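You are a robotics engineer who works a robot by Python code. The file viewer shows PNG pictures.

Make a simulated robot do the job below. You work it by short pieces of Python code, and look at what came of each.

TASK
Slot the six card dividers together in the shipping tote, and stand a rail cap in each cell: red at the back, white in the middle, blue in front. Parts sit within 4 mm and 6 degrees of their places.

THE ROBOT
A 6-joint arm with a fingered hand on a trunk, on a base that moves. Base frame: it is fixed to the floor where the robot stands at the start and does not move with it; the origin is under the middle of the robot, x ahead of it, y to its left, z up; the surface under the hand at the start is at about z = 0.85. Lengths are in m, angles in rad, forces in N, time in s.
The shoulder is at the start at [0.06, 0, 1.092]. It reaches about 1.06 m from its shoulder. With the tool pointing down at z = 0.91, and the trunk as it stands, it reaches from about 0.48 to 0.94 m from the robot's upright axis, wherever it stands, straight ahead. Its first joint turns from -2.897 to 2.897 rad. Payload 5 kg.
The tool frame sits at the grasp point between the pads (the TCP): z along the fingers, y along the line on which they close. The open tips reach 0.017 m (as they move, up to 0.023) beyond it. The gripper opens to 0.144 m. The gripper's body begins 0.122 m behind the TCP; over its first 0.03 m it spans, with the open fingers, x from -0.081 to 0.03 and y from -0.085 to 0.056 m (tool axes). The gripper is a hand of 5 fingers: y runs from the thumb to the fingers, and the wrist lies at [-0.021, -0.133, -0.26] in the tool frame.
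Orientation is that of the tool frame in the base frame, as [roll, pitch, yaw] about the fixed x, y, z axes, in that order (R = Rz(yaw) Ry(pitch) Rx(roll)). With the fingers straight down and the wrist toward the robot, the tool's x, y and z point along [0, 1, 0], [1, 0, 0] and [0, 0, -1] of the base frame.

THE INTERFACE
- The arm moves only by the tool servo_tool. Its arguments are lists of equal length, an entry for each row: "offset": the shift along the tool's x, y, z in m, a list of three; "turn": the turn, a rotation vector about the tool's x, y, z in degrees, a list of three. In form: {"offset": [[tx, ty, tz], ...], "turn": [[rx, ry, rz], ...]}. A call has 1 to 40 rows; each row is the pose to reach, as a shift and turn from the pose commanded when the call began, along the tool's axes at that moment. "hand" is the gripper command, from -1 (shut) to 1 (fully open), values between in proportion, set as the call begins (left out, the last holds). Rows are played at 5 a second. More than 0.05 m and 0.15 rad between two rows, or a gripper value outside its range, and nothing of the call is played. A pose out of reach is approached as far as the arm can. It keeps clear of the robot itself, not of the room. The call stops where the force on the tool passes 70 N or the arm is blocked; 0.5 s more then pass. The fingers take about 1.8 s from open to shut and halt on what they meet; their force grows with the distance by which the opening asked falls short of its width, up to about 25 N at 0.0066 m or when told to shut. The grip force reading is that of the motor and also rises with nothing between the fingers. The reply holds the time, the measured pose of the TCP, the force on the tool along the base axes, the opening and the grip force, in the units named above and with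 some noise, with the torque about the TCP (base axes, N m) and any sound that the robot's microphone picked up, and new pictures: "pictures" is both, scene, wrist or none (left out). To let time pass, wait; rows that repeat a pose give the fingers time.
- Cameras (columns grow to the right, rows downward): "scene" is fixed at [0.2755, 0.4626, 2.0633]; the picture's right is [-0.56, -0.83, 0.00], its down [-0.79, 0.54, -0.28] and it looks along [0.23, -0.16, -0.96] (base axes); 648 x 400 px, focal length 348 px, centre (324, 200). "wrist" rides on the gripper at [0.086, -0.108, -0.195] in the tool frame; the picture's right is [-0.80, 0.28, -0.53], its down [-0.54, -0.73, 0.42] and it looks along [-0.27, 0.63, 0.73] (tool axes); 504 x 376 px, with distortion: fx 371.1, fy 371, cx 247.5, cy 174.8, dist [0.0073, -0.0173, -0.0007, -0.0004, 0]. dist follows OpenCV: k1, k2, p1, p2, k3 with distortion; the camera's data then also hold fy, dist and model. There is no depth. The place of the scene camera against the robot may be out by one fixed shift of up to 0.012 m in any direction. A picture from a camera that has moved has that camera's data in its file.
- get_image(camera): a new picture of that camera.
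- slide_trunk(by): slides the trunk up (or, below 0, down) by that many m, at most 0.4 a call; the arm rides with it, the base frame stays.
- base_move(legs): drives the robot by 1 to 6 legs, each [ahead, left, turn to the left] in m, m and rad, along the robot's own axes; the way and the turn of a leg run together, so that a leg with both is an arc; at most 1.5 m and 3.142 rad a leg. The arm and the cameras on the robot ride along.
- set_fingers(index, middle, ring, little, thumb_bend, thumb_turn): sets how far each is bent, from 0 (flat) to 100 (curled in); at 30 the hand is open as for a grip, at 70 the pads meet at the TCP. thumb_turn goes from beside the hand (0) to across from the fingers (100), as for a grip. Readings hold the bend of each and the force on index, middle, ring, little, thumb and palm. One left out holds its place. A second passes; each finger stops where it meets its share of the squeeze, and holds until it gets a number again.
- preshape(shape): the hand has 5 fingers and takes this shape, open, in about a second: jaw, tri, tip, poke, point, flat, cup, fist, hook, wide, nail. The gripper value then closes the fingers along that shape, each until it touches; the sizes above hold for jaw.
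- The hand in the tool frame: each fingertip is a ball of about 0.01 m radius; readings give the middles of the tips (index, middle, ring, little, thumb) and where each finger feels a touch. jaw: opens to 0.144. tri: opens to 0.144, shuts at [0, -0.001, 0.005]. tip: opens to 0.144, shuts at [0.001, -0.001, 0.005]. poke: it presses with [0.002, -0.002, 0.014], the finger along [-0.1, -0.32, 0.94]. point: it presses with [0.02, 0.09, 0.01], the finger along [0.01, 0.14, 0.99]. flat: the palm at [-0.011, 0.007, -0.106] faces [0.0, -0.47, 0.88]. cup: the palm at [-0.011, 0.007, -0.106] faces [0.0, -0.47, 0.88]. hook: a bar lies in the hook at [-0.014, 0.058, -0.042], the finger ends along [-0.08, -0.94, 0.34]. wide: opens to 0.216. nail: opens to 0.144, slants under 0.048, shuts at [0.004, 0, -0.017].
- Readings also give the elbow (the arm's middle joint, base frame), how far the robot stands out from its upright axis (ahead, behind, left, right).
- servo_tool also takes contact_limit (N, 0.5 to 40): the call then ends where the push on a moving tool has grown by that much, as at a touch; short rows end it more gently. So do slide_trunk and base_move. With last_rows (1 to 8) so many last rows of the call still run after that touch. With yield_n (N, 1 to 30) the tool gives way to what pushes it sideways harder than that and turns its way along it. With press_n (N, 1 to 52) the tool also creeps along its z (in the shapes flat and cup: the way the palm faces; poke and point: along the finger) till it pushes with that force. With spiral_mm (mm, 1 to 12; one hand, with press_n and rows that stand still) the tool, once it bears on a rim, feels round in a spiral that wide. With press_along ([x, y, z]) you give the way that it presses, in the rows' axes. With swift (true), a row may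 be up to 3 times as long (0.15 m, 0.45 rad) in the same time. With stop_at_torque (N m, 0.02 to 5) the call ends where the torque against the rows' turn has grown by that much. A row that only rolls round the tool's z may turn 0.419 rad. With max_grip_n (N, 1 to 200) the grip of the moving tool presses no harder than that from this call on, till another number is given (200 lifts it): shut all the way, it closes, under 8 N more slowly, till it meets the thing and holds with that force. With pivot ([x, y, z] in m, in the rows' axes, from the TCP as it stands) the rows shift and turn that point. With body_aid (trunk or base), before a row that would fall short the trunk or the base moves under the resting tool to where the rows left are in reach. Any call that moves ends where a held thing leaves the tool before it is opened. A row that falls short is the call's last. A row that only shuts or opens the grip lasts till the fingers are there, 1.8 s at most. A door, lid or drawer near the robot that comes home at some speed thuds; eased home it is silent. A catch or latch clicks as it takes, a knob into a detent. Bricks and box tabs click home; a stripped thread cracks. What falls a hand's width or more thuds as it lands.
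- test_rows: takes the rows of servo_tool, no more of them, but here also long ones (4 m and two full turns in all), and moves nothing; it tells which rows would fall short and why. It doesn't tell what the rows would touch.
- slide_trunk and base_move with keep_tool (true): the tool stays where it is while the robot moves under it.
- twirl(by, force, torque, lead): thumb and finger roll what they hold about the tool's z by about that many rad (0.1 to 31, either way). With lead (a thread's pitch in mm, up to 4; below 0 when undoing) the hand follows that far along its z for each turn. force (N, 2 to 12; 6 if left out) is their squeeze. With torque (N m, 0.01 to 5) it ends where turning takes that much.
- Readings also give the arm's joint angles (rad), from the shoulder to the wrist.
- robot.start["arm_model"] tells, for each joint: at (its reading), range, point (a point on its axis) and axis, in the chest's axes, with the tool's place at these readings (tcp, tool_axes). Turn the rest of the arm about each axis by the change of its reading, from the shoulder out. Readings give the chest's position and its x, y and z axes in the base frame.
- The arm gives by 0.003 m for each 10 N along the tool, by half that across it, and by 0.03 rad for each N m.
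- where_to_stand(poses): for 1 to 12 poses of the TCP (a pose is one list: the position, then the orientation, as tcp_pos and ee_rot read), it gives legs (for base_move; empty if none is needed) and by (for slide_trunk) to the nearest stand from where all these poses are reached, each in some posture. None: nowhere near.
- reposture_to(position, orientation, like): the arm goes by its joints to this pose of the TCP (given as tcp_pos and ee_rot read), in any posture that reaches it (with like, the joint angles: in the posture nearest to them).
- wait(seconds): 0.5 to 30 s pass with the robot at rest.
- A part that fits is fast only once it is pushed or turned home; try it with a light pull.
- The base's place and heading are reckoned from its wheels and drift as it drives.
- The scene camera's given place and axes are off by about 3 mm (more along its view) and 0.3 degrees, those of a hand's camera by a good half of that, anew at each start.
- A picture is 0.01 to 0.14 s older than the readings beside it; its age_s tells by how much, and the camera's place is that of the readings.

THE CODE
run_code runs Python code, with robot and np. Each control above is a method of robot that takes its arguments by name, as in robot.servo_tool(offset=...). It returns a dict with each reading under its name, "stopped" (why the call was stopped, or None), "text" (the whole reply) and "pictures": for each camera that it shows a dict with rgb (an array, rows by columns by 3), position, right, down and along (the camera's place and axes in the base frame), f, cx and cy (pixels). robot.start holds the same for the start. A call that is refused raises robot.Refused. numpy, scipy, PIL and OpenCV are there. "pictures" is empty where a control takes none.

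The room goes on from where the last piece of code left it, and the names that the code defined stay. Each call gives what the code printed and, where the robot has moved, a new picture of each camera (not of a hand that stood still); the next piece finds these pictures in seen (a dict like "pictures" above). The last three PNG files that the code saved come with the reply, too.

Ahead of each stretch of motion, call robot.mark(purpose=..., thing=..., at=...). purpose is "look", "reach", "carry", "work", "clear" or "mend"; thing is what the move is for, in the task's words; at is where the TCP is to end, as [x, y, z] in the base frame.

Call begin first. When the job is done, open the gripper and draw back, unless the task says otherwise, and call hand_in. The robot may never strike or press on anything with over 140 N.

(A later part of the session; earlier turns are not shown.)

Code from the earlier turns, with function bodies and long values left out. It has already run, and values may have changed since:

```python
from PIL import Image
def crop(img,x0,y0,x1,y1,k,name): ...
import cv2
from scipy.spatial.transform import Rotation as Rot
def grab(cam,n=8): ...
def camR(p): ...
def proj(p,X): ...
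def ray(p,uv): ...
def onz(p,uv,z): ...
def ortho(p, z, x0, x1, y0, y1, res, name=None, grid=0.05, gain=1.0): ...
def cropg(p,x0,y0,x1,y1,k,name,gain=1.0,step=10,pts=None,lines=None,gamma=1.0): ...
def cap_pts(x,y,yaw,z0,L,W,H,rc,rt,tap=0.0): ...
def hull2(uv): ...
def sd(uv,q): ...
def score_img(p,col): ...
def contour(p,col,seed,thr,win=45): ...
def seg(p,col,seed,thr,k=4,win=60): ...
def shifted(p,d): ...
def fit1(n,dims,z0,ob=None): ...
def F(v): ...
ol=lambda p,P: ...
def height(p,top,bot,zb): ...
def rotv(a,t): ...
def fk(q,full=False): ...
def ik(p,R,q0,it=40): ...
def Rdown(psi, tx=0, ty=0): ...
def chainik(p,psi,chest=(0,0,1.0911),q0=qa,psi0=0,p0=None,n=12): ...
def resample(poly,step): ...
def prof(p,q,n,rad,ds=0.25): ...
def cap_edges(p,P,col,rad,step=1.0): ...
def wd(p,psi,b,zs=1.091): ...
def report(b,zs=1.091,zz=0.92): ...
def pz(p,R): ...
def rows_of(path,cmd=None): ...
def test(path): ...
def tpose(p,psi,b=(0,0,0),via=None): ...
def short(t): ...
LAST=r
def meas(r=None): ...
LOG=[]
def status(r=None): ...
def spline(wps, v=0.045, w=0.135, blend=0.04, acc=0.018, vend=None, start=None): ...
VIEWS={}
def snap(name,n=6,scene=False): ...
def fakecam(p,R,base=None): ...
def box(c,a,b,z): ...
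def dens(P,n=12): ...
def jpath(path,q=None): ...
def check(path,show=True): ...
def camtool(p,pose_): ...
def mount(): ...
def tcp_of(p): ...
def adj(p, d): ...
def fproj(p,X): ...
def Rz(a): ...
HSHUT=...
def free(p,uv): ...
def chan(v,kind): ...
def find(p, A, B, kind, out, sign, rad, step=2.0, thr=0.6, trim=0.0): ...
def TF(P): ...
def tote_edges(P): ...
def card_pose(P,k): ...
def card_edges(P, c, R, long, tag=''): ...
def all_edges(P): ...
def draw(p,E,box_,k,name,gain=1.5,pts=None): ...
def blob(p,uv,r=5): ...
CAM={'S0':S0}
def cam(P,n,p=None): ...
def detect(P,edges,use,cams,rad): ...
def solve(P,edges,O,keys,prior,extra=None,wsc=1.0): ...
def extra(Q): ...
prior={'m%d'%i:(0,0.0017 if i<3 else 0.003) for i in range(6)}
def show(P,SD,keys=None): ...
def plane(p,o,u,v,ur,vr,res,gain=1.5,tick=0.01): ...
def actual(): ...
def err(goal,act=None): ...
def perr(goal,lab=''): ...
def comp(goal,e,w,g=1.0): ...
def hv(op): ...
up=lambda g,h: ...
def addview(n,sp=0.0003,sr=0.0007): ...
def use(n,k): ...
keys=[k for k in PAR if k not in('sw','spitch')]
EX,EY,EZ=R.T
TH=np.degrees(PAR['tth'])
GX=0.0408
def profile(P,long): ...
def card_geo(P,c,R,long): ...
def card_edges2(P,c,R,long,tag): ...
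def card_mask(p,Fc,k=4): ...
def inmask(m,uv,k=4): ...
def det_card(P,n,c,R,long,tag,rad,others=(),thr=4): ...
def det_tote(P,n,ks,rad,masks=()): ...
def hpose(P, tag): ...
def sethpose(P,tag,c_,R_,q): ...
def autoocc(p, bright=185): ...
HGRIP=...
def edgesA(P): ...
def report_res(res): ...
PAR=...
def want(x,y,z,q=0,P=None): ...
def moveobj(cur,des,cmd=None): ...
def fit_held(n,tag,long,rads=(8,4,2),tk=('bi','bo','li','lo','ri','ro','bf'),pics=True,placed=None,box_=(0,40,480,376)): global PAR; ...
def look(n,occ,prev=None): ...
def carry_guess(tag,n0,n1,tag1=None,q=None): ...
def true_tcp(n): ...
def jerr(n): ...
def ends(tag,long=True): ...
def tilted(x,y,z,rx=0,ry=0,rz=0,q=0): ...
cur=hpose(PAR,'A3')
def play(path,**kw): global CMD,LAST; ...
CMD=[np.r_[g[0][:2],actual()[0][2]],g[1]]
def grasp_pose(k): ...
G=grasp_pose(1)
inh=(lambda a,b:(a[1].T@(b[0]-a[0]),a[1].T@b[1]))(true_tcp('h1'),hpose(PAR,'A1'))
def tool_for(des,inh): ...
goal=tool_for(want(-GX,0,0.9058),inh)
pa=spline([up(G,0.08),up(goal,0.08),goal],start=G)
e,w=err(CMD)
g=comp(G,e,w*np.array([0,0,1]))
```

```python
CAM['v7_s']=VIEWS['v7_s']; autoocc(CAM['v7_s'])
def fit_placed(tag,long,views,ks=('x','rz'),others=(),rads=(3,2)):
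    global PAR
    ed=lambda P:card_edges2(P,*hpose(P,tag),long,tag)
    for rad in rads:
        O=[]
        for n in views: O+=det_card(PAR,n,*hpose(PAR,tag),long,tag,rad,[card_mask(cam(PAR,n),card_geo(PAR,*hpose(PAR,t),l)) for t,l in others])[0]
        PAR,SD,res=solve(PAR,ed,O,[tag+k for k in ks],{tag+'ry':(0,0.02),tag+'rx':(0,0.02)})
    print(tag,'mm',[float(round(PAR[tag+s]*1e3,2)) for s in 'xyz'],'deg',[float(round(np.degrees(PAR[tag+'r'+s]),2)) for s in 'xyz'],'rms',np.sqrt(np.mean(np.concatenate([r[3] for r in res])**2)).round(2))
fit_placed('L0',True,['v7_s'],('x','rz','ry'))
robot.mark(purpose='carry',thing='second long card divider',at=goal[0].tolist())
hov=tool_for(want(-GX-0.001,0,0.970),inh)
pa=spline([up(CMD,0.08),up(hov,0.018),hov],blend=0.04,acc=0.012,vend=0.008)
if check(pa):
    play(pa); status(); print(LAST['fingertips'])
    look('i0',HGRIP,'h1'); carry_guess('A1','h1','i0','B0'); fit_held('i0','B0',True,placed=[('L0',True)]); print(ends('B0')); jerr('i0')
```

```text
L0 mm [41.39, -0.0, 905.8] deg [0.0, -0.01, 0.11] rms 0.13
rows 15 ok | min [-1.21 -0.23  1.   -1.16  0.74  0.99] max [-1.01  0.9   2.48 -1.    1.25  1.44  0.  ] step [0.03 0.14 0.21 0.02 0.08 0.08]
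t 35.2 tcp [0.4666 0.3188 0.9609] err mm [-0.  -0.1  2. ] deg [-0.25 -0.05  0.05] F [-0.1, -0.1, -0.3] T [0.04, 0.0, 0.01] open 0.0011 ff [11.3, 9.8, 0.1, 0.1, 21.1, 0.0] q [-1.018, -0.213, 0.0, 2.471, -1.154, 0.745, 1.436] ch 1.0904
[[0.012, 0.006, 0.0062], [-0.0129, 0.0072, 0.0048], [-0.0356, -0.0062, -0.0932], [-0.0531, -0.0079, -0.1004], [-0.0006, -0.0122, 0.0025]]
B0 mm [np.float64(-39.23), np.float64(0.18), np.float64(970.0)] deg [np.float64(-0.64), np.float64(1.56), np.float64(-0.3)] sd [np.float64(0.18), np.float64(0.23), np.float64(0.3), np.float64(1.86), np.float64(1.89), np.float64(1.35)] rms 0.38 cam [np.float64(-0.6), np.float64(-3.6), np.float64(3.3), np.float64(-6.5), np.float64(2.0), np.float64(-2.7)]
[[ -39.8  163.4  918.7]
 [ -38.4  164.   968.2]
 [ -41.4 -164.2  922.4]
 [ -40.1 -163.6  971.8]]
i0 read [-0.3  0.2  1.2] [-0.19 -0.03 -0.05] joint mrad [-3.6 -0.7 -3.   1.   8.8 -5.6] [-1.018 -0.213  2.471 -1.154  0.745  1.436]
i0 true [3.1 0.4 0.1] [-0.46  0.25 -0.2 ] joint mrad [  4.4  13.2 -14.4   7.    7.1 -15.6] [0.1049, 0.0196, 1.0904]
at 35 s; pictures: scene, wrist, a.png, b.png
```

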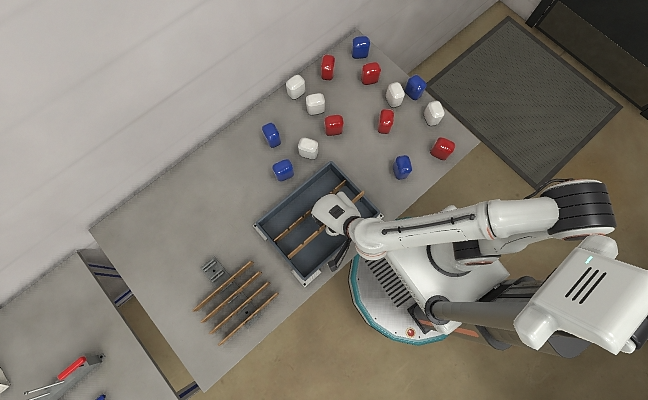

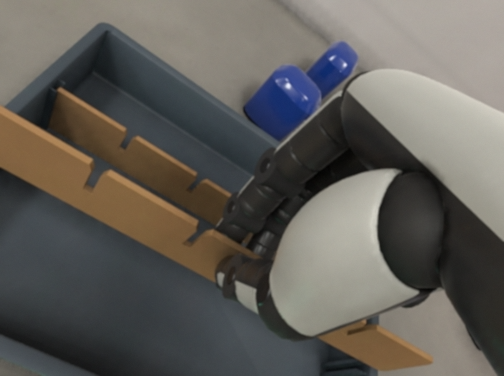

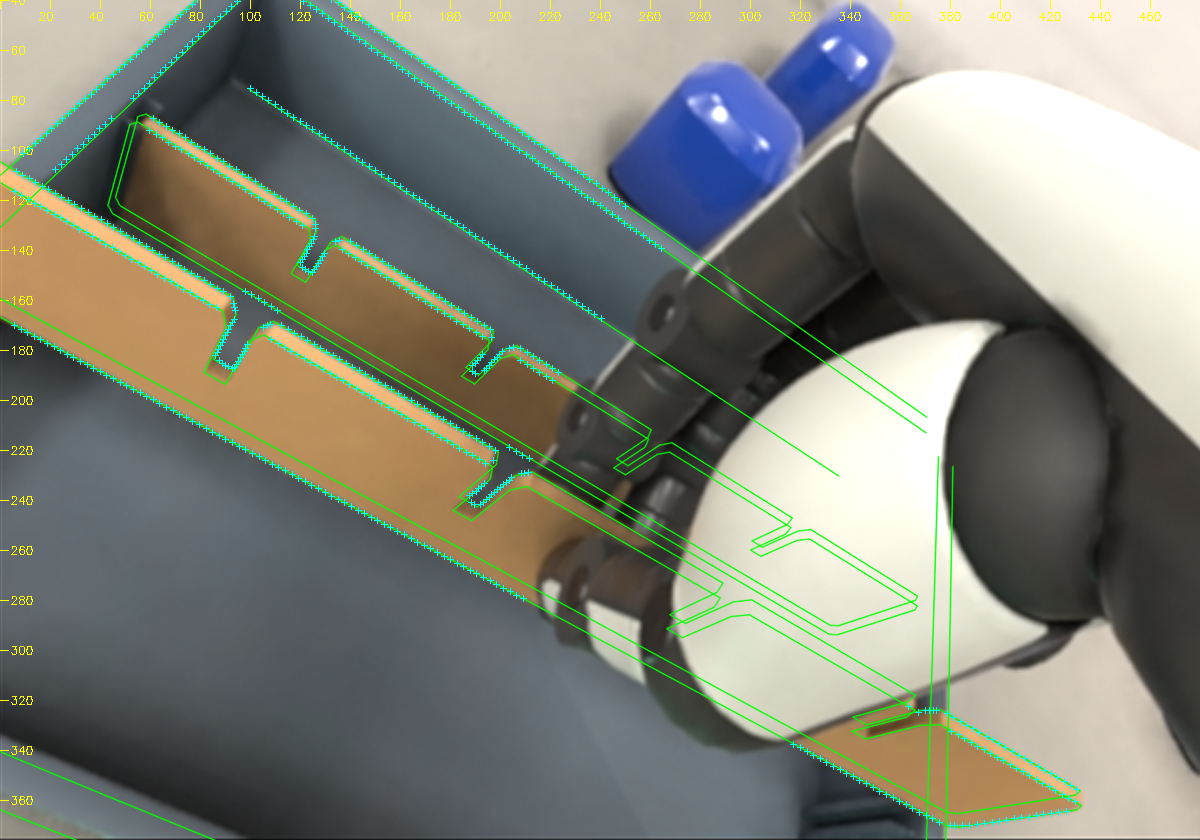

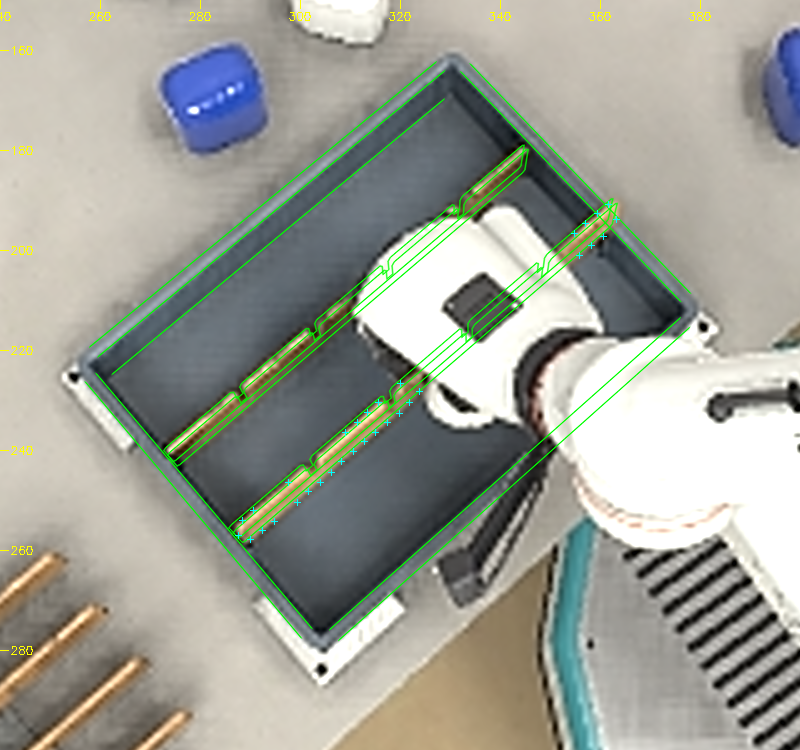

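```python
import time
def noends(O,tag,long=True):
    n=len(profile(PAR,long)); pr=profile(PAR,long); bad={i for i in range(n) if min(abs(pr[i,0]),abs(pr[(i+1)%n,0]))>pr[:,0].max()-0.003}
    return [o for o in O if not(o[1].startswith(tag+':') and int(o[1].split(':')[1]) in bad)]
HELD={'h0':'A','h1':'A1','h3':'A3','i0':'B0'}
def master(P):
    E=all_edges(P)
    for t in list(HELD.values())+['L0']: E.update(card_edges2(P,*hpose(P,t),True,t))
    return E
def det_all(rad):
    O=detect(PAR,all_edges,use,['S0','v2','v3','v4','v5'],2)
    for n,t in HELD.items():
        om=[card_mask(cam(PAR,n),card_geo(PAR,*hpose(PAR,'L0'),True))] if n[0]=='i' else []
        O1,m1=det_card(PAR,n,*hpose(PAR,t),True,t,2,om); O+=O1+det_card(PAR,n+'_s',*hpose(PAR,t),True,t,2)[0]
        O+=det_tote(PAR,n,('bi','bo','li','lo','ri','ro','bf'),2,[m1]+om)
        if om:
            O+=det_tote(PAR,n,('fi',),rad,[m1])
            O+=noends(det_card(PAR,n,*hpose(PAR,'L0'),True,'L0',2.5,[cv2.dilate(m1,np.ones((25,25),np.uint8))])[0],'L0')
    O+=det_card(PAR,'v7_s',*hpose(PAR,'L0'),True,'L0',2)[0]
    return O
ks=[k for k in keys]+[t+s for t in HELD.values() for s in ('x','y','z','rx','ry','rz')]+['%s_%d'%(n,i) for n in HELD for i in range(6)]+['L0x','L0y','L0z','L0ry','L0rz','kL','kH','kT','sw','sd']
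for n in ['v2','v3','v4','v5']:
    for i in range(6): prior['%s_%d'%(n,i)]=(0,0.0008 if i<3 else 0.002)
prior['L0ry']=(0,0.015)
t0=time.time(); O=det_all(6); print(len(ks),len(O))
def extra2(Q): return np.r_[extra(Q),(Q['L0z']-Q['kH']-Q['zf'])/0.0005]
PAR,SD,res=solve(PAR,master,O,ks,prior,extra2,wsc=1.5); print(time.time()-t0)
show(PAR,SD); report_res([r for r in res if r[0] in('i0','i0_s','S0') and r[2]>3]); print(ends('B0'),ends('L0'),ends('A1'),ends('A3'))
```

```text
139 289
28.41194224357605
tx 505.18±1.23, ty 324.64±0.98, tth 7.36±0.11, tA 120.03±0.28, tB 164.60±0.38, tw 8.78±0.04, zr 912.53±1.53, zf 857.77±1.59, cH 48.70±0.52, cT 4.26±0.02, cL 161.99±0.33, cS 117.04±0.68, pitch 66.76±0.14, ch 1.29±0.04, zc 906.82±1.52, c0x 583.72±1.28, c0y 716.87±0.84, c0a 7.32±0.11, c0t -0.14±0.32, c1x 539.14±1.24, c1y 711.23±0.84, c1a 7.30±0.11, c1t -0.19±0.24, c2x 494.50±1.23, c2y 705.55±1.04, c2a 7.28±0.11, c2t -0.29±0.16, c3x 449.88±1.29, c3y 700.50±3.00, c3a 7.45±0.22, c3t 0.00±1.72, c4x 405.52±1.28, c4y 694.40±3.00, c4a 7.53±0.22, c4t 0.00±1.72, c5x 361.04±1.29, c5y 687.90±3.00, c5a 7.53±0.22, c5t 0.00±1.72, s1x 614.75±2.39, s1y 517.32±0.90, s1z 865.83±3.78, s2x 560.45±1.80, s2y 713.77±0.92, s2z 862.26±3.68, m0 0.17±0.70, S0 10.05±3.41, m1 -0.32±0.78, S1 4.14±3.24, m2 -0.01±1.60, S2 5.00±2.56, m3 -1.04±1.77, S3 2.13±2.68, m4 0.43±1.44, S4 -3.88±2.86, m5 1.83±1.60, S5 -2.44±1.73, v2_0 -1.79±1.00, v2_1 0.29±0.67, v2_2 0.43±0.82, v2_3 -0.69±1.61, v2_4 0.14±1.60, v2_5 1.11±1.24, v3_0 -0.43±0.55, v3_1 -0.05±0.51, v3_2 -0.96±0.47, v3_3 0.84±1.26, v3_4 0.41±1.29, v3_5 -0.12±0.99, v4_0 0.29±0.54, v4_1 -0.42±0.54, v4_2 0.16±0.47, v4_3 -2.20±1.38, v4_4 1.15±1.41, v4_5 0.12±1.00, v5_0 -0.14±0.56, v5_1 0.49±0.58, v5_2 -0.07±0.50, v5_3 -0.25±1.45, v5_4 0.13±1.35, v5_5 -0.11±1.04, Ax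 41.11±0.29, Ay 0.35±0.34, Az 972.90±1.54, Arx -11.86±2.37, Ary 41.51±3.33, Arz 19.26±1.40, A1x 42.44±0.24, A1y -1.16±0.33, A1z 964.18±1.51, A1rx -4.48±1.94, A1ry 6.72±3.37, A1rz -5.92±1.36, A3x 41.06±0.23, A3y -0.41±0.31, A3z 952.43±1.51, A3rx -9.00±1.83, A3ry 12.96±3.44, A3rz 0.69±1.36, B0x -41.08±0.25, B0y -2.00±0.34, B0z 972.59±1.53, B0rx -9.25±2.00, B0ry 28.84±3.37, B0rz -2.15±1.32, h0_0 0.57±0.75, h0_1 -0.46±0.66, h0_2 -0.15±0.59, h0_3 1.66±1.87, h0_4 -0.20±1.99, h0_5 0.18±1.34, h1_0 -0.27±0.73, h1_1 -0.43±0.64, h1_2 0.99±0.52, h1_3 3.41±1.81, h1_4 -0.38±1.83, h1_5 0.93±1.21, h3_0 1.25±0.75, h3_1 0.42±0.62, h3_2 0.05±0.51, h3_3 0.77±1.70, h3_4 -0.54±1.87, h3_5 0.79±1.19, i0_0 2.05±0.90, i0_1 -0.74±0.69, i0_2 -0.18±0.56, i0_3 -1.35±1.73, i0_4 -3.59±2.12, i0_5 -2.47±1.28, L0x 40.93±0.22, L0y -1.74±0.22, L0z 906.28±1.55, L0ry 2.09±5.05, L0rz 1.98±1.14, kL 162.39±0.41, kH 49.34±0.27, kT 4.33±0.03, sw 2.80±0.02, sd 25.69±0.14
S0/bi(30)-0.00|0.11 S0/fi(32)-0.04|0.10 S0/li(23)-0.05|0.17 S0/ri(22)0.00|0.12 S0/bo(30)0.09|0.15 S0/fo(32)-0.16|0.12 S0/lo(23)0.18|0.10 S0/ro(22)-0.05|0.09 S0/bf(28)0.41|0.17 S0/c0tf0(6)-0.10|0.09 S0/c0tf1(6)-0.07|0.05 S0/c0tf2(6)-0.05|0.12 S0/c0tf3(6)0.06|0.07 S0/c0tf4(6)0.12|0.11 S0/c1tf0(6)-0.13|0.15 S0/c1tf1(6)-0.24|0.05 S0/c1tf2(6)-0.16|0.30 S0/c1tf3(6)-0.03|0.17 S0/c1tf4(6)0.24|0.18 S0/c2tf0(25)-0.17|0.18 S0/c3tf0(26)0.04|0.13 S0/c4tf0(26)-0.01|0.11 S0/c5tf0(26)-0.01|0.12 i0/B0:1:0(20)-0.15|0.04 i0/B0:1:1(21)0.14|0.06 i0/B0:2:1(4)0.03|0.08 i0/B0:15:1(12)-0.21|0.18 i0/B0:17:0(6)-0.13|0.12 i0/B0:19:0(34)-0.00|0.05 i0/B0:19:1(34)-0.11|0.08 i0/B0:21:0(8)-0.04|0.08 i0/B0:22:1(5)-0.03|0.05 i0/B0:23:1(12)-0.09|0.06 i0/B0:25:0(32)0.03|0.05 i0/B0:25:1(34)-0.09|0.11 i0/B0:29:0(101)-0.07|0.10 i0/B0:31:0(15)-0.06|0.10 i0_s/B0:1:1(4)-0.06|0.06 i0_s/B0:19:1(5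)0.15|0.19 i0_s/B0:29:0(16)0.01|0.30 i0/bi(61)0.33|0.17 i0/li(34)-0.24|0.15 i0/bo(54)-0.23|0.17 i0/lo(38)0.25|0.15 i0/bf(57)-0.25|0.08 i0/L0:13:0(6)0.06|0.02 i0/L0:13:1(7)-0.05|0.04 i0/L0:15:1(8)0.10|0.09 i0/L0:17:0(5)-0.27|0.08 i0/L0:19:0(23)0.08|0.04 i0/L0:19:1(23)-0.09|0.06 i0/L0:21:0(7)-0.29|0.07 i0/L0:23:1(9)-0.03|0.06 i0/L0:25:0(25)0.11|0.05 i0/L0:25:1(26)-0.17|0.08
[[ -42.2  159.9  921.8]
 [ -40.8  160.4  971.1]
 [ -42.8 -164.8  924.8]
 [ -41.4 -164.4  974.1]] [[  40.5  160.6  856.9]
 [  40.6  160.6  906.3]
 [  41.1 -164.1  856.9]
 [  41.2 -164.1  906.3]] [[  43.1  161.   914.1]
 [  43.4  161.2  963.4]
 [  41.1 -163.8  915.6]
 [  41.5 -163.5  964.9]] [[  40.3  161.5  901.6]
 [  40.9  162.   951. ]
 [  40.5 -163.2  904.6]
 [  41.2 -162.8  953.9]]
at 35 s; pictures: none, as the robot has not moved
```

```python
def edgesB(P):
    E=tote_edges(P)
    for t in ('B0','L0'): E.update(card_edges2(P,*hpose(P,t),True,t))
    return E
a=cropg(VIEWS['i0'],0,15,150,140,7,None,gain=2.3); b=draw(cam(PAR,'i0'),edgesB(PAR),(0,15,150,140),7,None,gain=2.3)
Image.fromarray(a).save('a.png');Image.fromarray(b).save('b.png')
a=draw(cam(PAR,'i0'),edgesB(PAR),(0,310,130,376),6,None,gain=2.3); b=draw(cam(PAR,'i0'),edgesB(PAR),(310,310,440,376),6,None,gain=2.0); c_=cropg(VIEWS['i0'],310,310,440,376,6,None,gain=2.0)
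Image.fromarray(np.vstack([a,b,c_])).save('c.png')
```

```text
at 35 s; pictures: a.png, b.png, c.png
```

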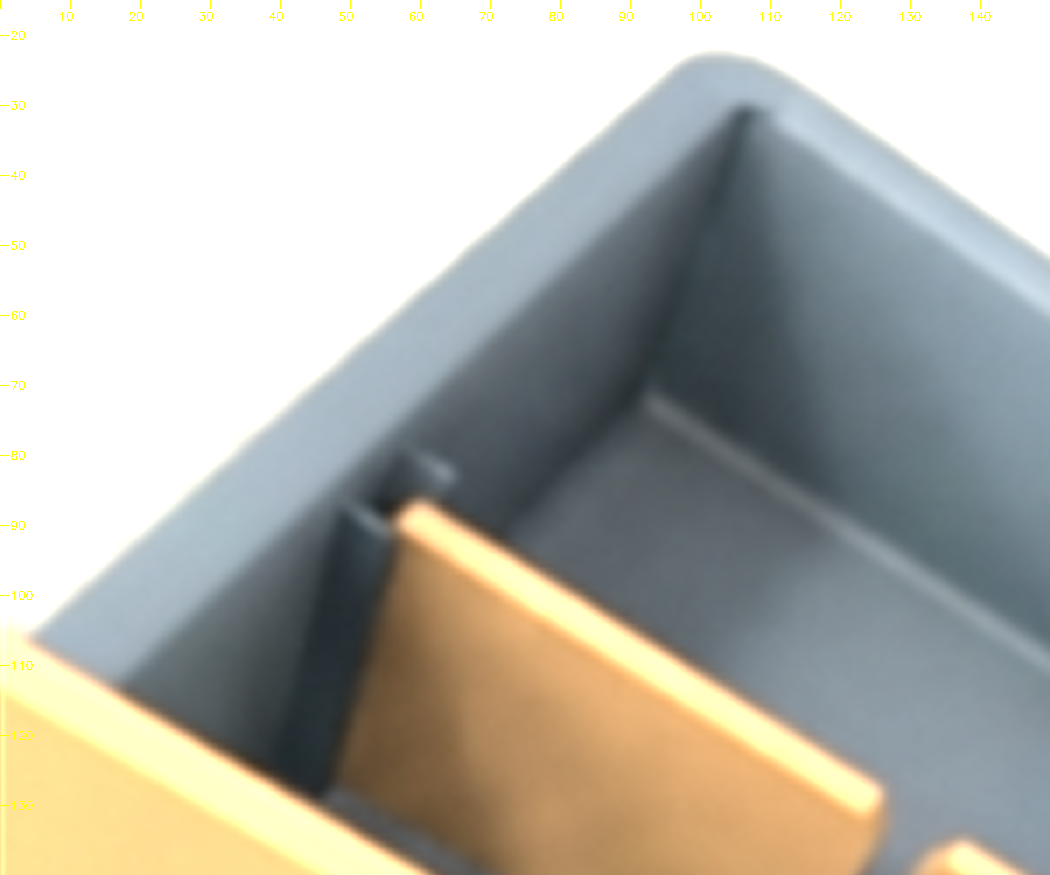

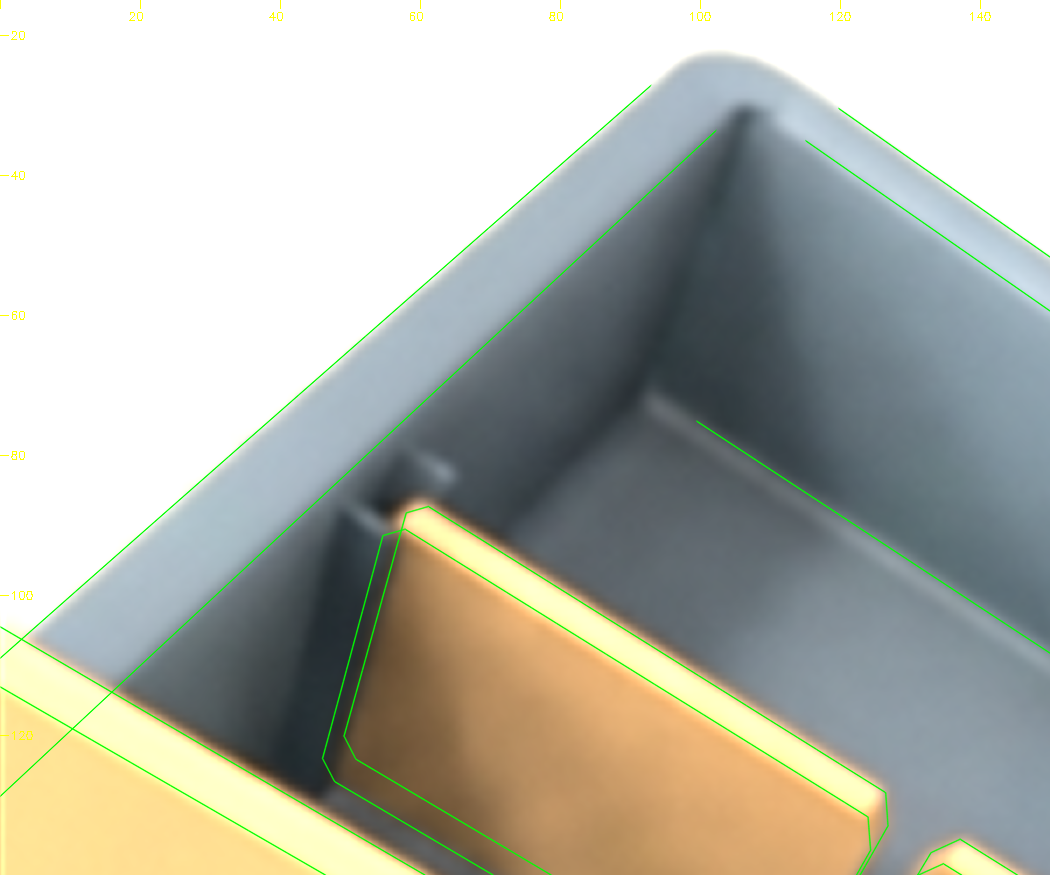

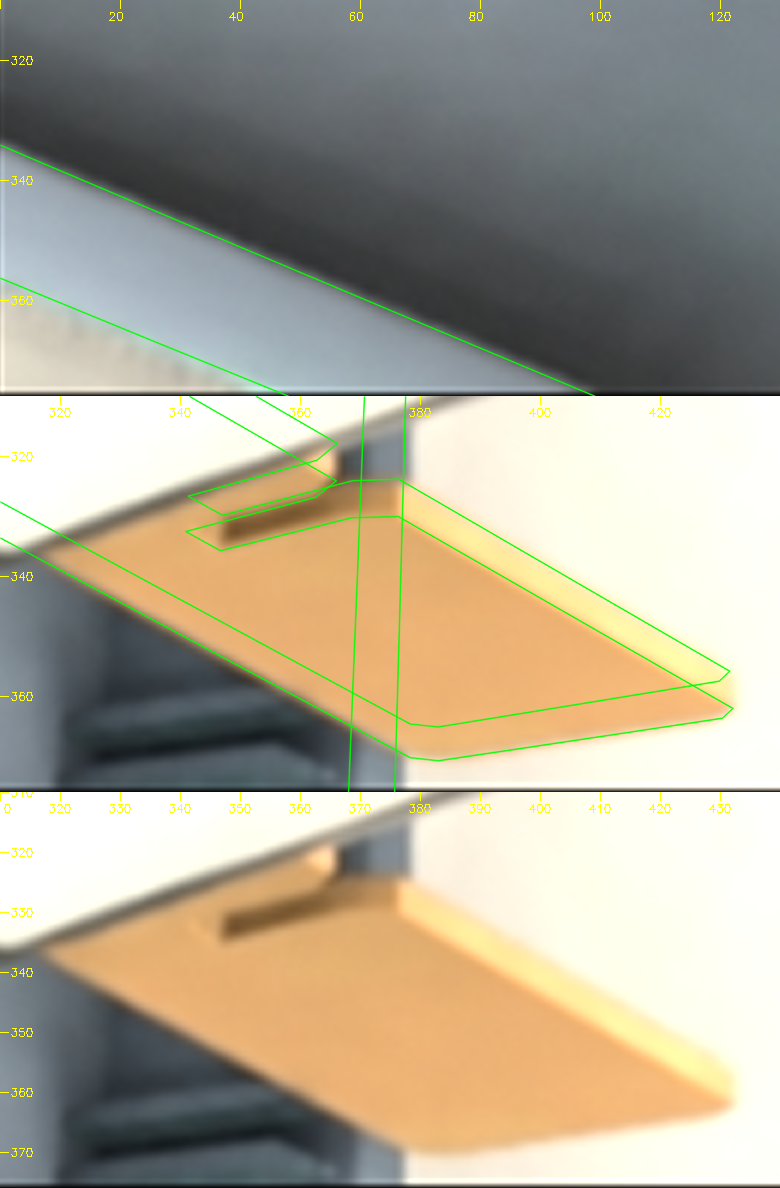

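```python
def profile(P,long):
    L=P['kL'] if long else P['kS']; H=P['kH']; c=P['kc']; cz=P['kcz']; w=P['sw']; s=P['sc']; sz=P['scz']; d=P['sd']
    pts=[(-L,-0.0002),(-L+0.0002,0)]
    if long:
        for y in (np.arange(4)-1.5)*P['pitch']: pts+=[(y-w-s,0),(y-w,-sz),(y-w,-d),(y+w,-d),(y+w,-sz),(y+w+s,0)]
    pts+=[(L-0.0002,0),(L,-0.0002),(L,-H+cz),(L-c,-H)]
    if not long:
        for y in np.array([.5,-.5])*P['spitch']: pts+=[(y+w+s,-H),(y+w,-H+sz),(y+w,-H+d),(y-w,-H+d),(y-w,-H+sz),(y-w-s,-H)]
    pts+=[(-L+c,-H),(-L,-H+cz)]
    return np.array(pts)
PAR['kS']=0.1177
c,R=TF(PAR); EX,EY,EZ=R.T; B3=R.T; TH=np.degrees(PAR['tth']); GX=0.0407
TK=('bi','bo','li','lo','ri','ro','bf','fi')
_dt=det_tote
def det_tote(P,n,ks,rad,masks=()):
    p=cam(P,n); O=[]; wr='dist' in p
    for k,(a,b,o,kd,s) in tote_edges(P).items():
        if k not in ks: continue
        f=find(p,a,b,kd,o,s,rad if wr else rad*0.5,step=3.0)
        if f is None: continue
        t,e,nn=f; ok=np.ones(len(t),bool); uv=fproj(p,a+t[:,None]*(b-a))
        for m in masks:
            md=cv2.dilate(m,np.ones((33,33) if wr else (17,17),np.uint8)); ok&=~inmask(md,uv)
        if ok.any(): O.append((n,k,t[ok],e[ok],nn[ok]))
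    return O
_cm=card_mask
PLACED=[('L0',True)]
g=moveobj(hpose(PAR,'B0'),tilted(-GX,-0.0008,0.9645,0,0.3,0))
play(spline([g],acc=0.005)); status()
look('i1',HGRIP,'i0'); carry_guess('B0','i0','i1','B1'); fit_held('i1','B1',True,rads=(5,3,2),tk=TK,box_=(0,0,480,376)); print(ends('B1')); jerr('i1')
```

```text
t 35.9 tcp [0.4683 0.3204 0.9525] err mm [1.1 0.1 1.6] deg [-0.07  0.05 -0.1 ] F [0.4, 0.9, 0.2] T [0.01, 0.0, 0.04] open 0.0011 ff [11.2, 9.9, 0.0, 0.1, 21.1, 0.0] q [-1.025, -0.197, 0.0, 2.494, -1.229, 0.721, 1.543] ch 1.0904
B1 mm [np.float64(-39.18), np.float64(-1.12), np.float64(963.11)] deg [np.float64(0.25), np.float64(0.57), np.float64(-0.02)] sd [np.float64(0.12), np.float64(0.15), np.float64(0.19), np.float64(1.29), np.float64(1.72), np.float64(1.06)] rms 0.28 cam [np.float64(2.4), np.float64(-0.0), np.float64(-0.2), np.float64(0.0), np.float64(-7.5), np.float64(-1.5)]
[[ -39.6  161.5  914.5]
 [ -39.1  161.3  963.8]
 [ -39.7 -163.3  913.1]
 [ -39.2 -163.5  962.4]]
i1 read [ 1.4 -0.4  0.6] [-0.05  0.02 -0.12] joint mrad [ 3.3  1.5 -3.4  2.7  1.  -5.1] [-1.025 -0.197  2.494 -1.229  0.721  1.543]
i1 true [ 1.4 -0.9  1.2] [0.2  0.27 0.15] joint mrad [ 11.2  -4.1  -1.8  15.5 -10.6 -18.4] [0.1049, 0.0196, 1.0904]
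at 36 s; pictures: scene, wrist, a.png, b.png
```

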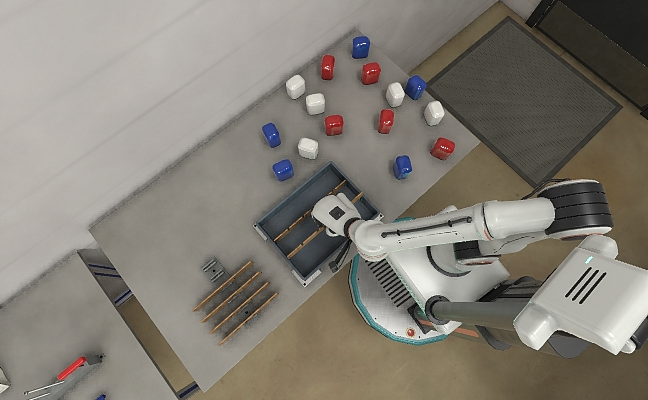

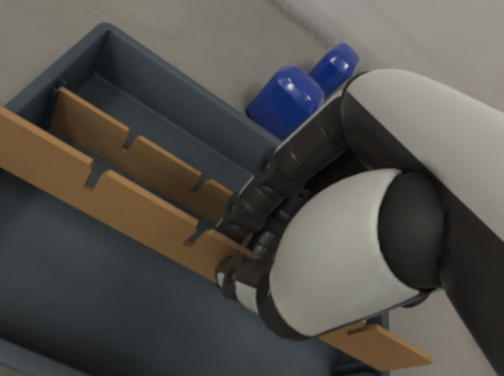

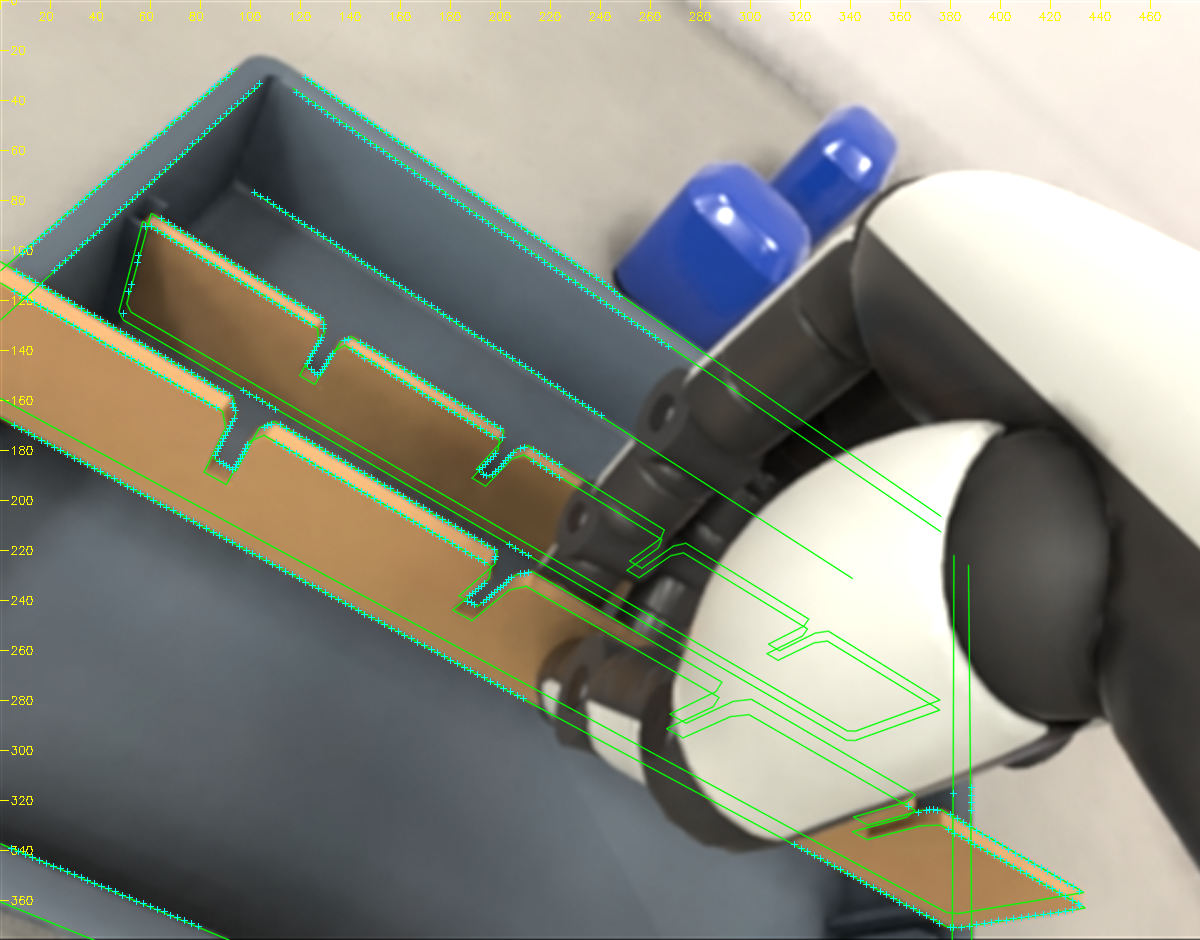

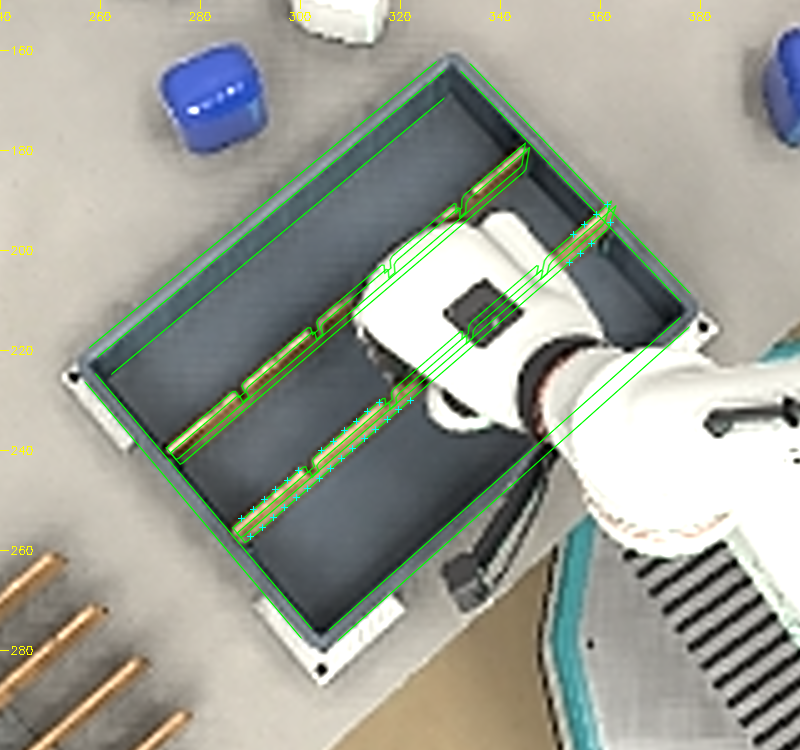

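```python
def trunk(by,**kw):
    global LAST,CMD
    z0=LAST['chest position'][2]; a0=actual()[0][2]
    r=robot.slide_trunk(by=by,**kw); LAST=r
    dz=by if not r['stopped'] else r['chest position'][2]-z0
    if r['stopped']: print('STOPPED',r['stopped'][:150])
    CMD=[CMD[0]+[0,0,dz],CMD[1]]; return r
trunk(-0.013,contact_limit=3); status()
look('i2',HGRIP,'i1'); carry_guess('B1','i1','i2','B2'); fit_held('i2','B2',True,rads=(6,3,2),tk=TK,box_=(0,0,480,376)); print(ends('B2')); jerr('i2')
```

```text
t 37.2 tcp [0.4676 0.3215 0.9385] err mm [0.4 1.2 0.6] deg [-0.07  0.05 -0.1 ] F [0.3, -0.1, -0.6] T [0.03, -0.01, 0.01] open 0.0011 ff [11.1, 10.0, 0.0, 0.0, 21.3, 0.0] q [-1.026, -0.197, 0.0, 2.496, -1.232, 0.721, 1.546] ch 1.0779
B2 mm [np.float64(-39.56), np.float64(-1.03), np.float64(949.83)] deg [np.float64(0.29), np.float64(0.76), np.float64(0.1)] sd [np.float64(0.12), np.float64(0.14), np.float64(0.18), np.float64(1.23), np.float64(1.75), np.float64(1.1)] rms 0.28 cam [np.float64(1.6), np.float64(0.2), np.float64(0.3), np.float64(2.8), np.float64(-8.7), np.float64(0.9)]
[[ -40.5  161.6  901.3]
 [ -39.8  161.4  950.7]
 [ -39.9 -163.2  899.7]
 [ -39.3 -163.4  949. ]]
i2 read [ 0.4 -1.4  1.3] [-0.15  0.04 -0.19] joint mrad [  1.7  -2.8  -2.    6.1   6.3 -11.1] [-1.026 -0.197  2.496 -1.232  0.721  1.546]
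i2 true [ 0.9 -0.8  1. ] [0.27 0.16 0.1 ] joint mrad [  8.8  -5.1   0.6  10.6 -10.  -10.8] [0.1054, 0.0188, 1.0779]
at 37 s; pictures: scene, wrist, a.png, b.png
```

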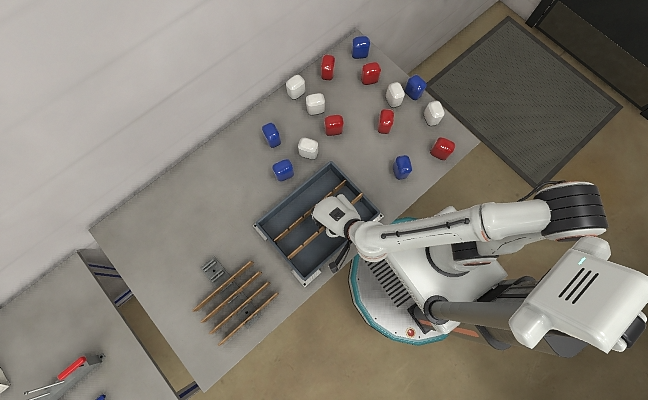

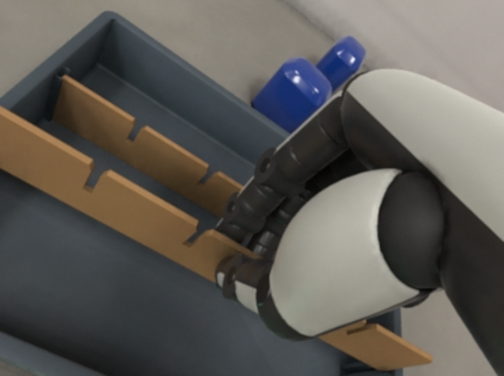

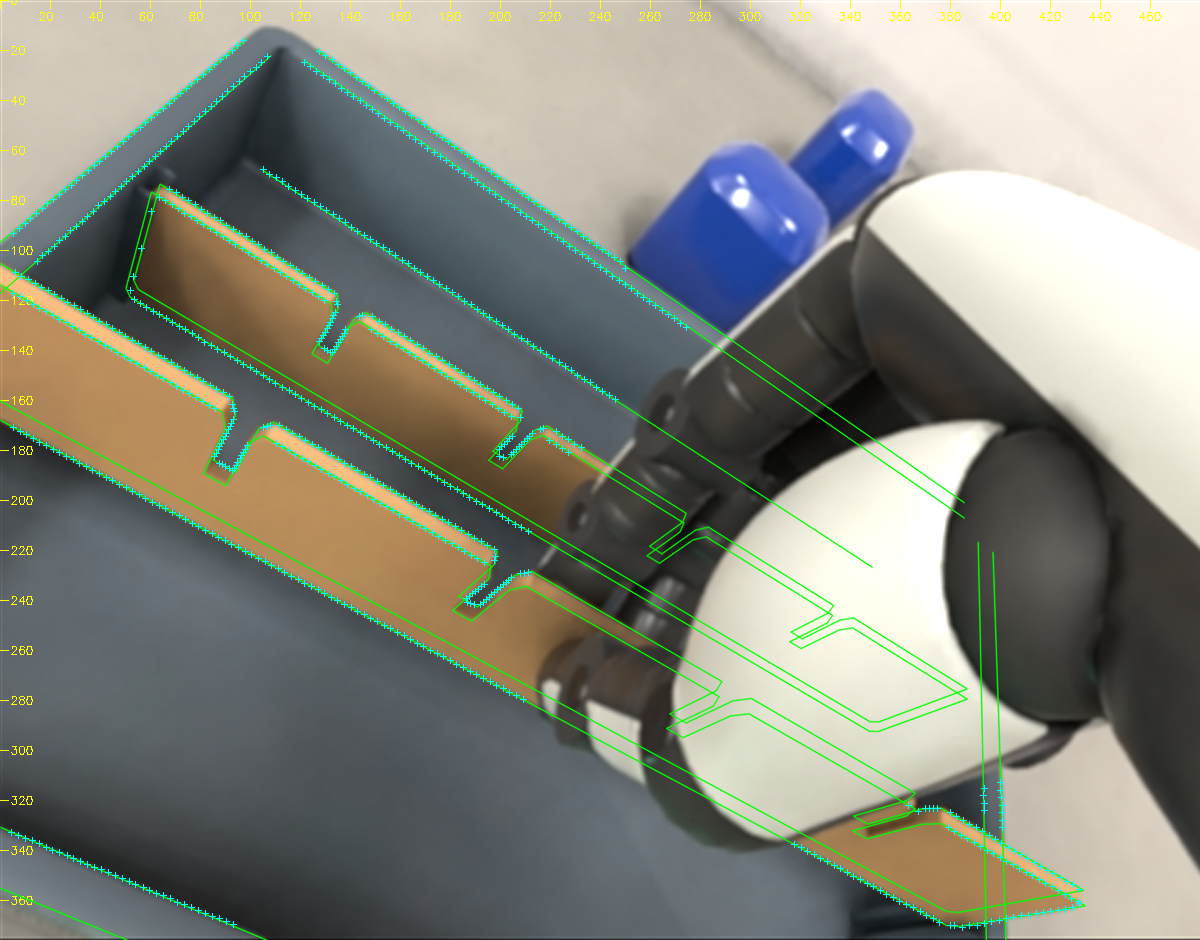

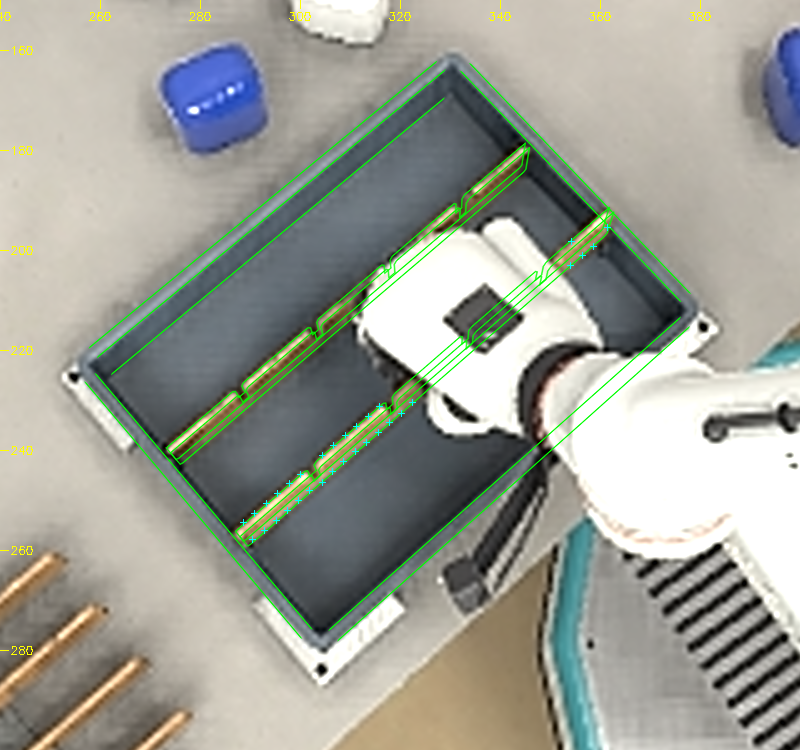

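```python
trunk(-0.0445,contact_limit=4); status()
look('i3',HGRIP,'i2'); carry_guess('B2','i2','i3','B3')
_dc=det_card
def det_card(P,n,c,R,long,tag,rad,others=(),thr=4):
    O,m=_dc(P,n,c,R,long,tag,rad,others,thr)
    if long and c[2]<0.935: O=noends(O,tag,True)
    return O,m
fit_held('i3','B3',True,rads=(6,3,2),tk=TK,box_=(0,0,480,376)); print(ends('B3')); jerr('i3')
```

```text
STOPPED the force on the tool changed by as much as was asked; the commanded pose is now the measured one
t 40.8 tcp [0.468  0.3205 0.8958] err mm [ 0.8  0.2 -0.1] deg [-0.07  0.05 -0.1 ] F [-1.8, 0.9, 1.4] T [0.02, 0.0, -0.01] open 0.001 ff [11.0, 9.9, 0.0, 0.0, 22.0, 0.0] q [-1.025, -0.197, 0.0, 2.496, -1.232, 0.719, 1.546] ch 1.0359
B3 mm [np.float64(-39.67), np.float64(-1.08), np.float64(906.92)] deg [np.float64(0.05), np.float64(-0.01), np.float64(0.24)] sd [np.float64(0.12), np.float64(0.12), np.float64(0.18), np.float64(1.95), np.float64(3.32), np.float64(1.55)] rms 0.33 cam [np.float64(0.8), np.float64(0.2), np.float64(-0.4), np.float64(3.0), np.float64(-6.3), np.float64(-0.6)]
[[ -40.3  161.3  857.7]
 [ -40.3  161.3  907.1]
 [ -39.  -163.4  857.4]
 [ -39.  -163.5  906.8]]
i3 read [ 1.2 -1.7 -0.2] [-0.03  0.07 -0.15] joint mrad [ 6.1  0.   0.   2.5 -2.4 -3.7] [-1.025 -0.197  2.496 -1.232  0.719  1.546]
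i3 true [ 1.2 -0.9 -0.1] [0.24 0.13 0.14] joint mrad [  9.4  -2.2   1.7   5.7 -12.8  -4.8] [0.1054, 0.0194, 1.0359]
at 41 s; pictures: scene, wrist, a.png, b.png
```

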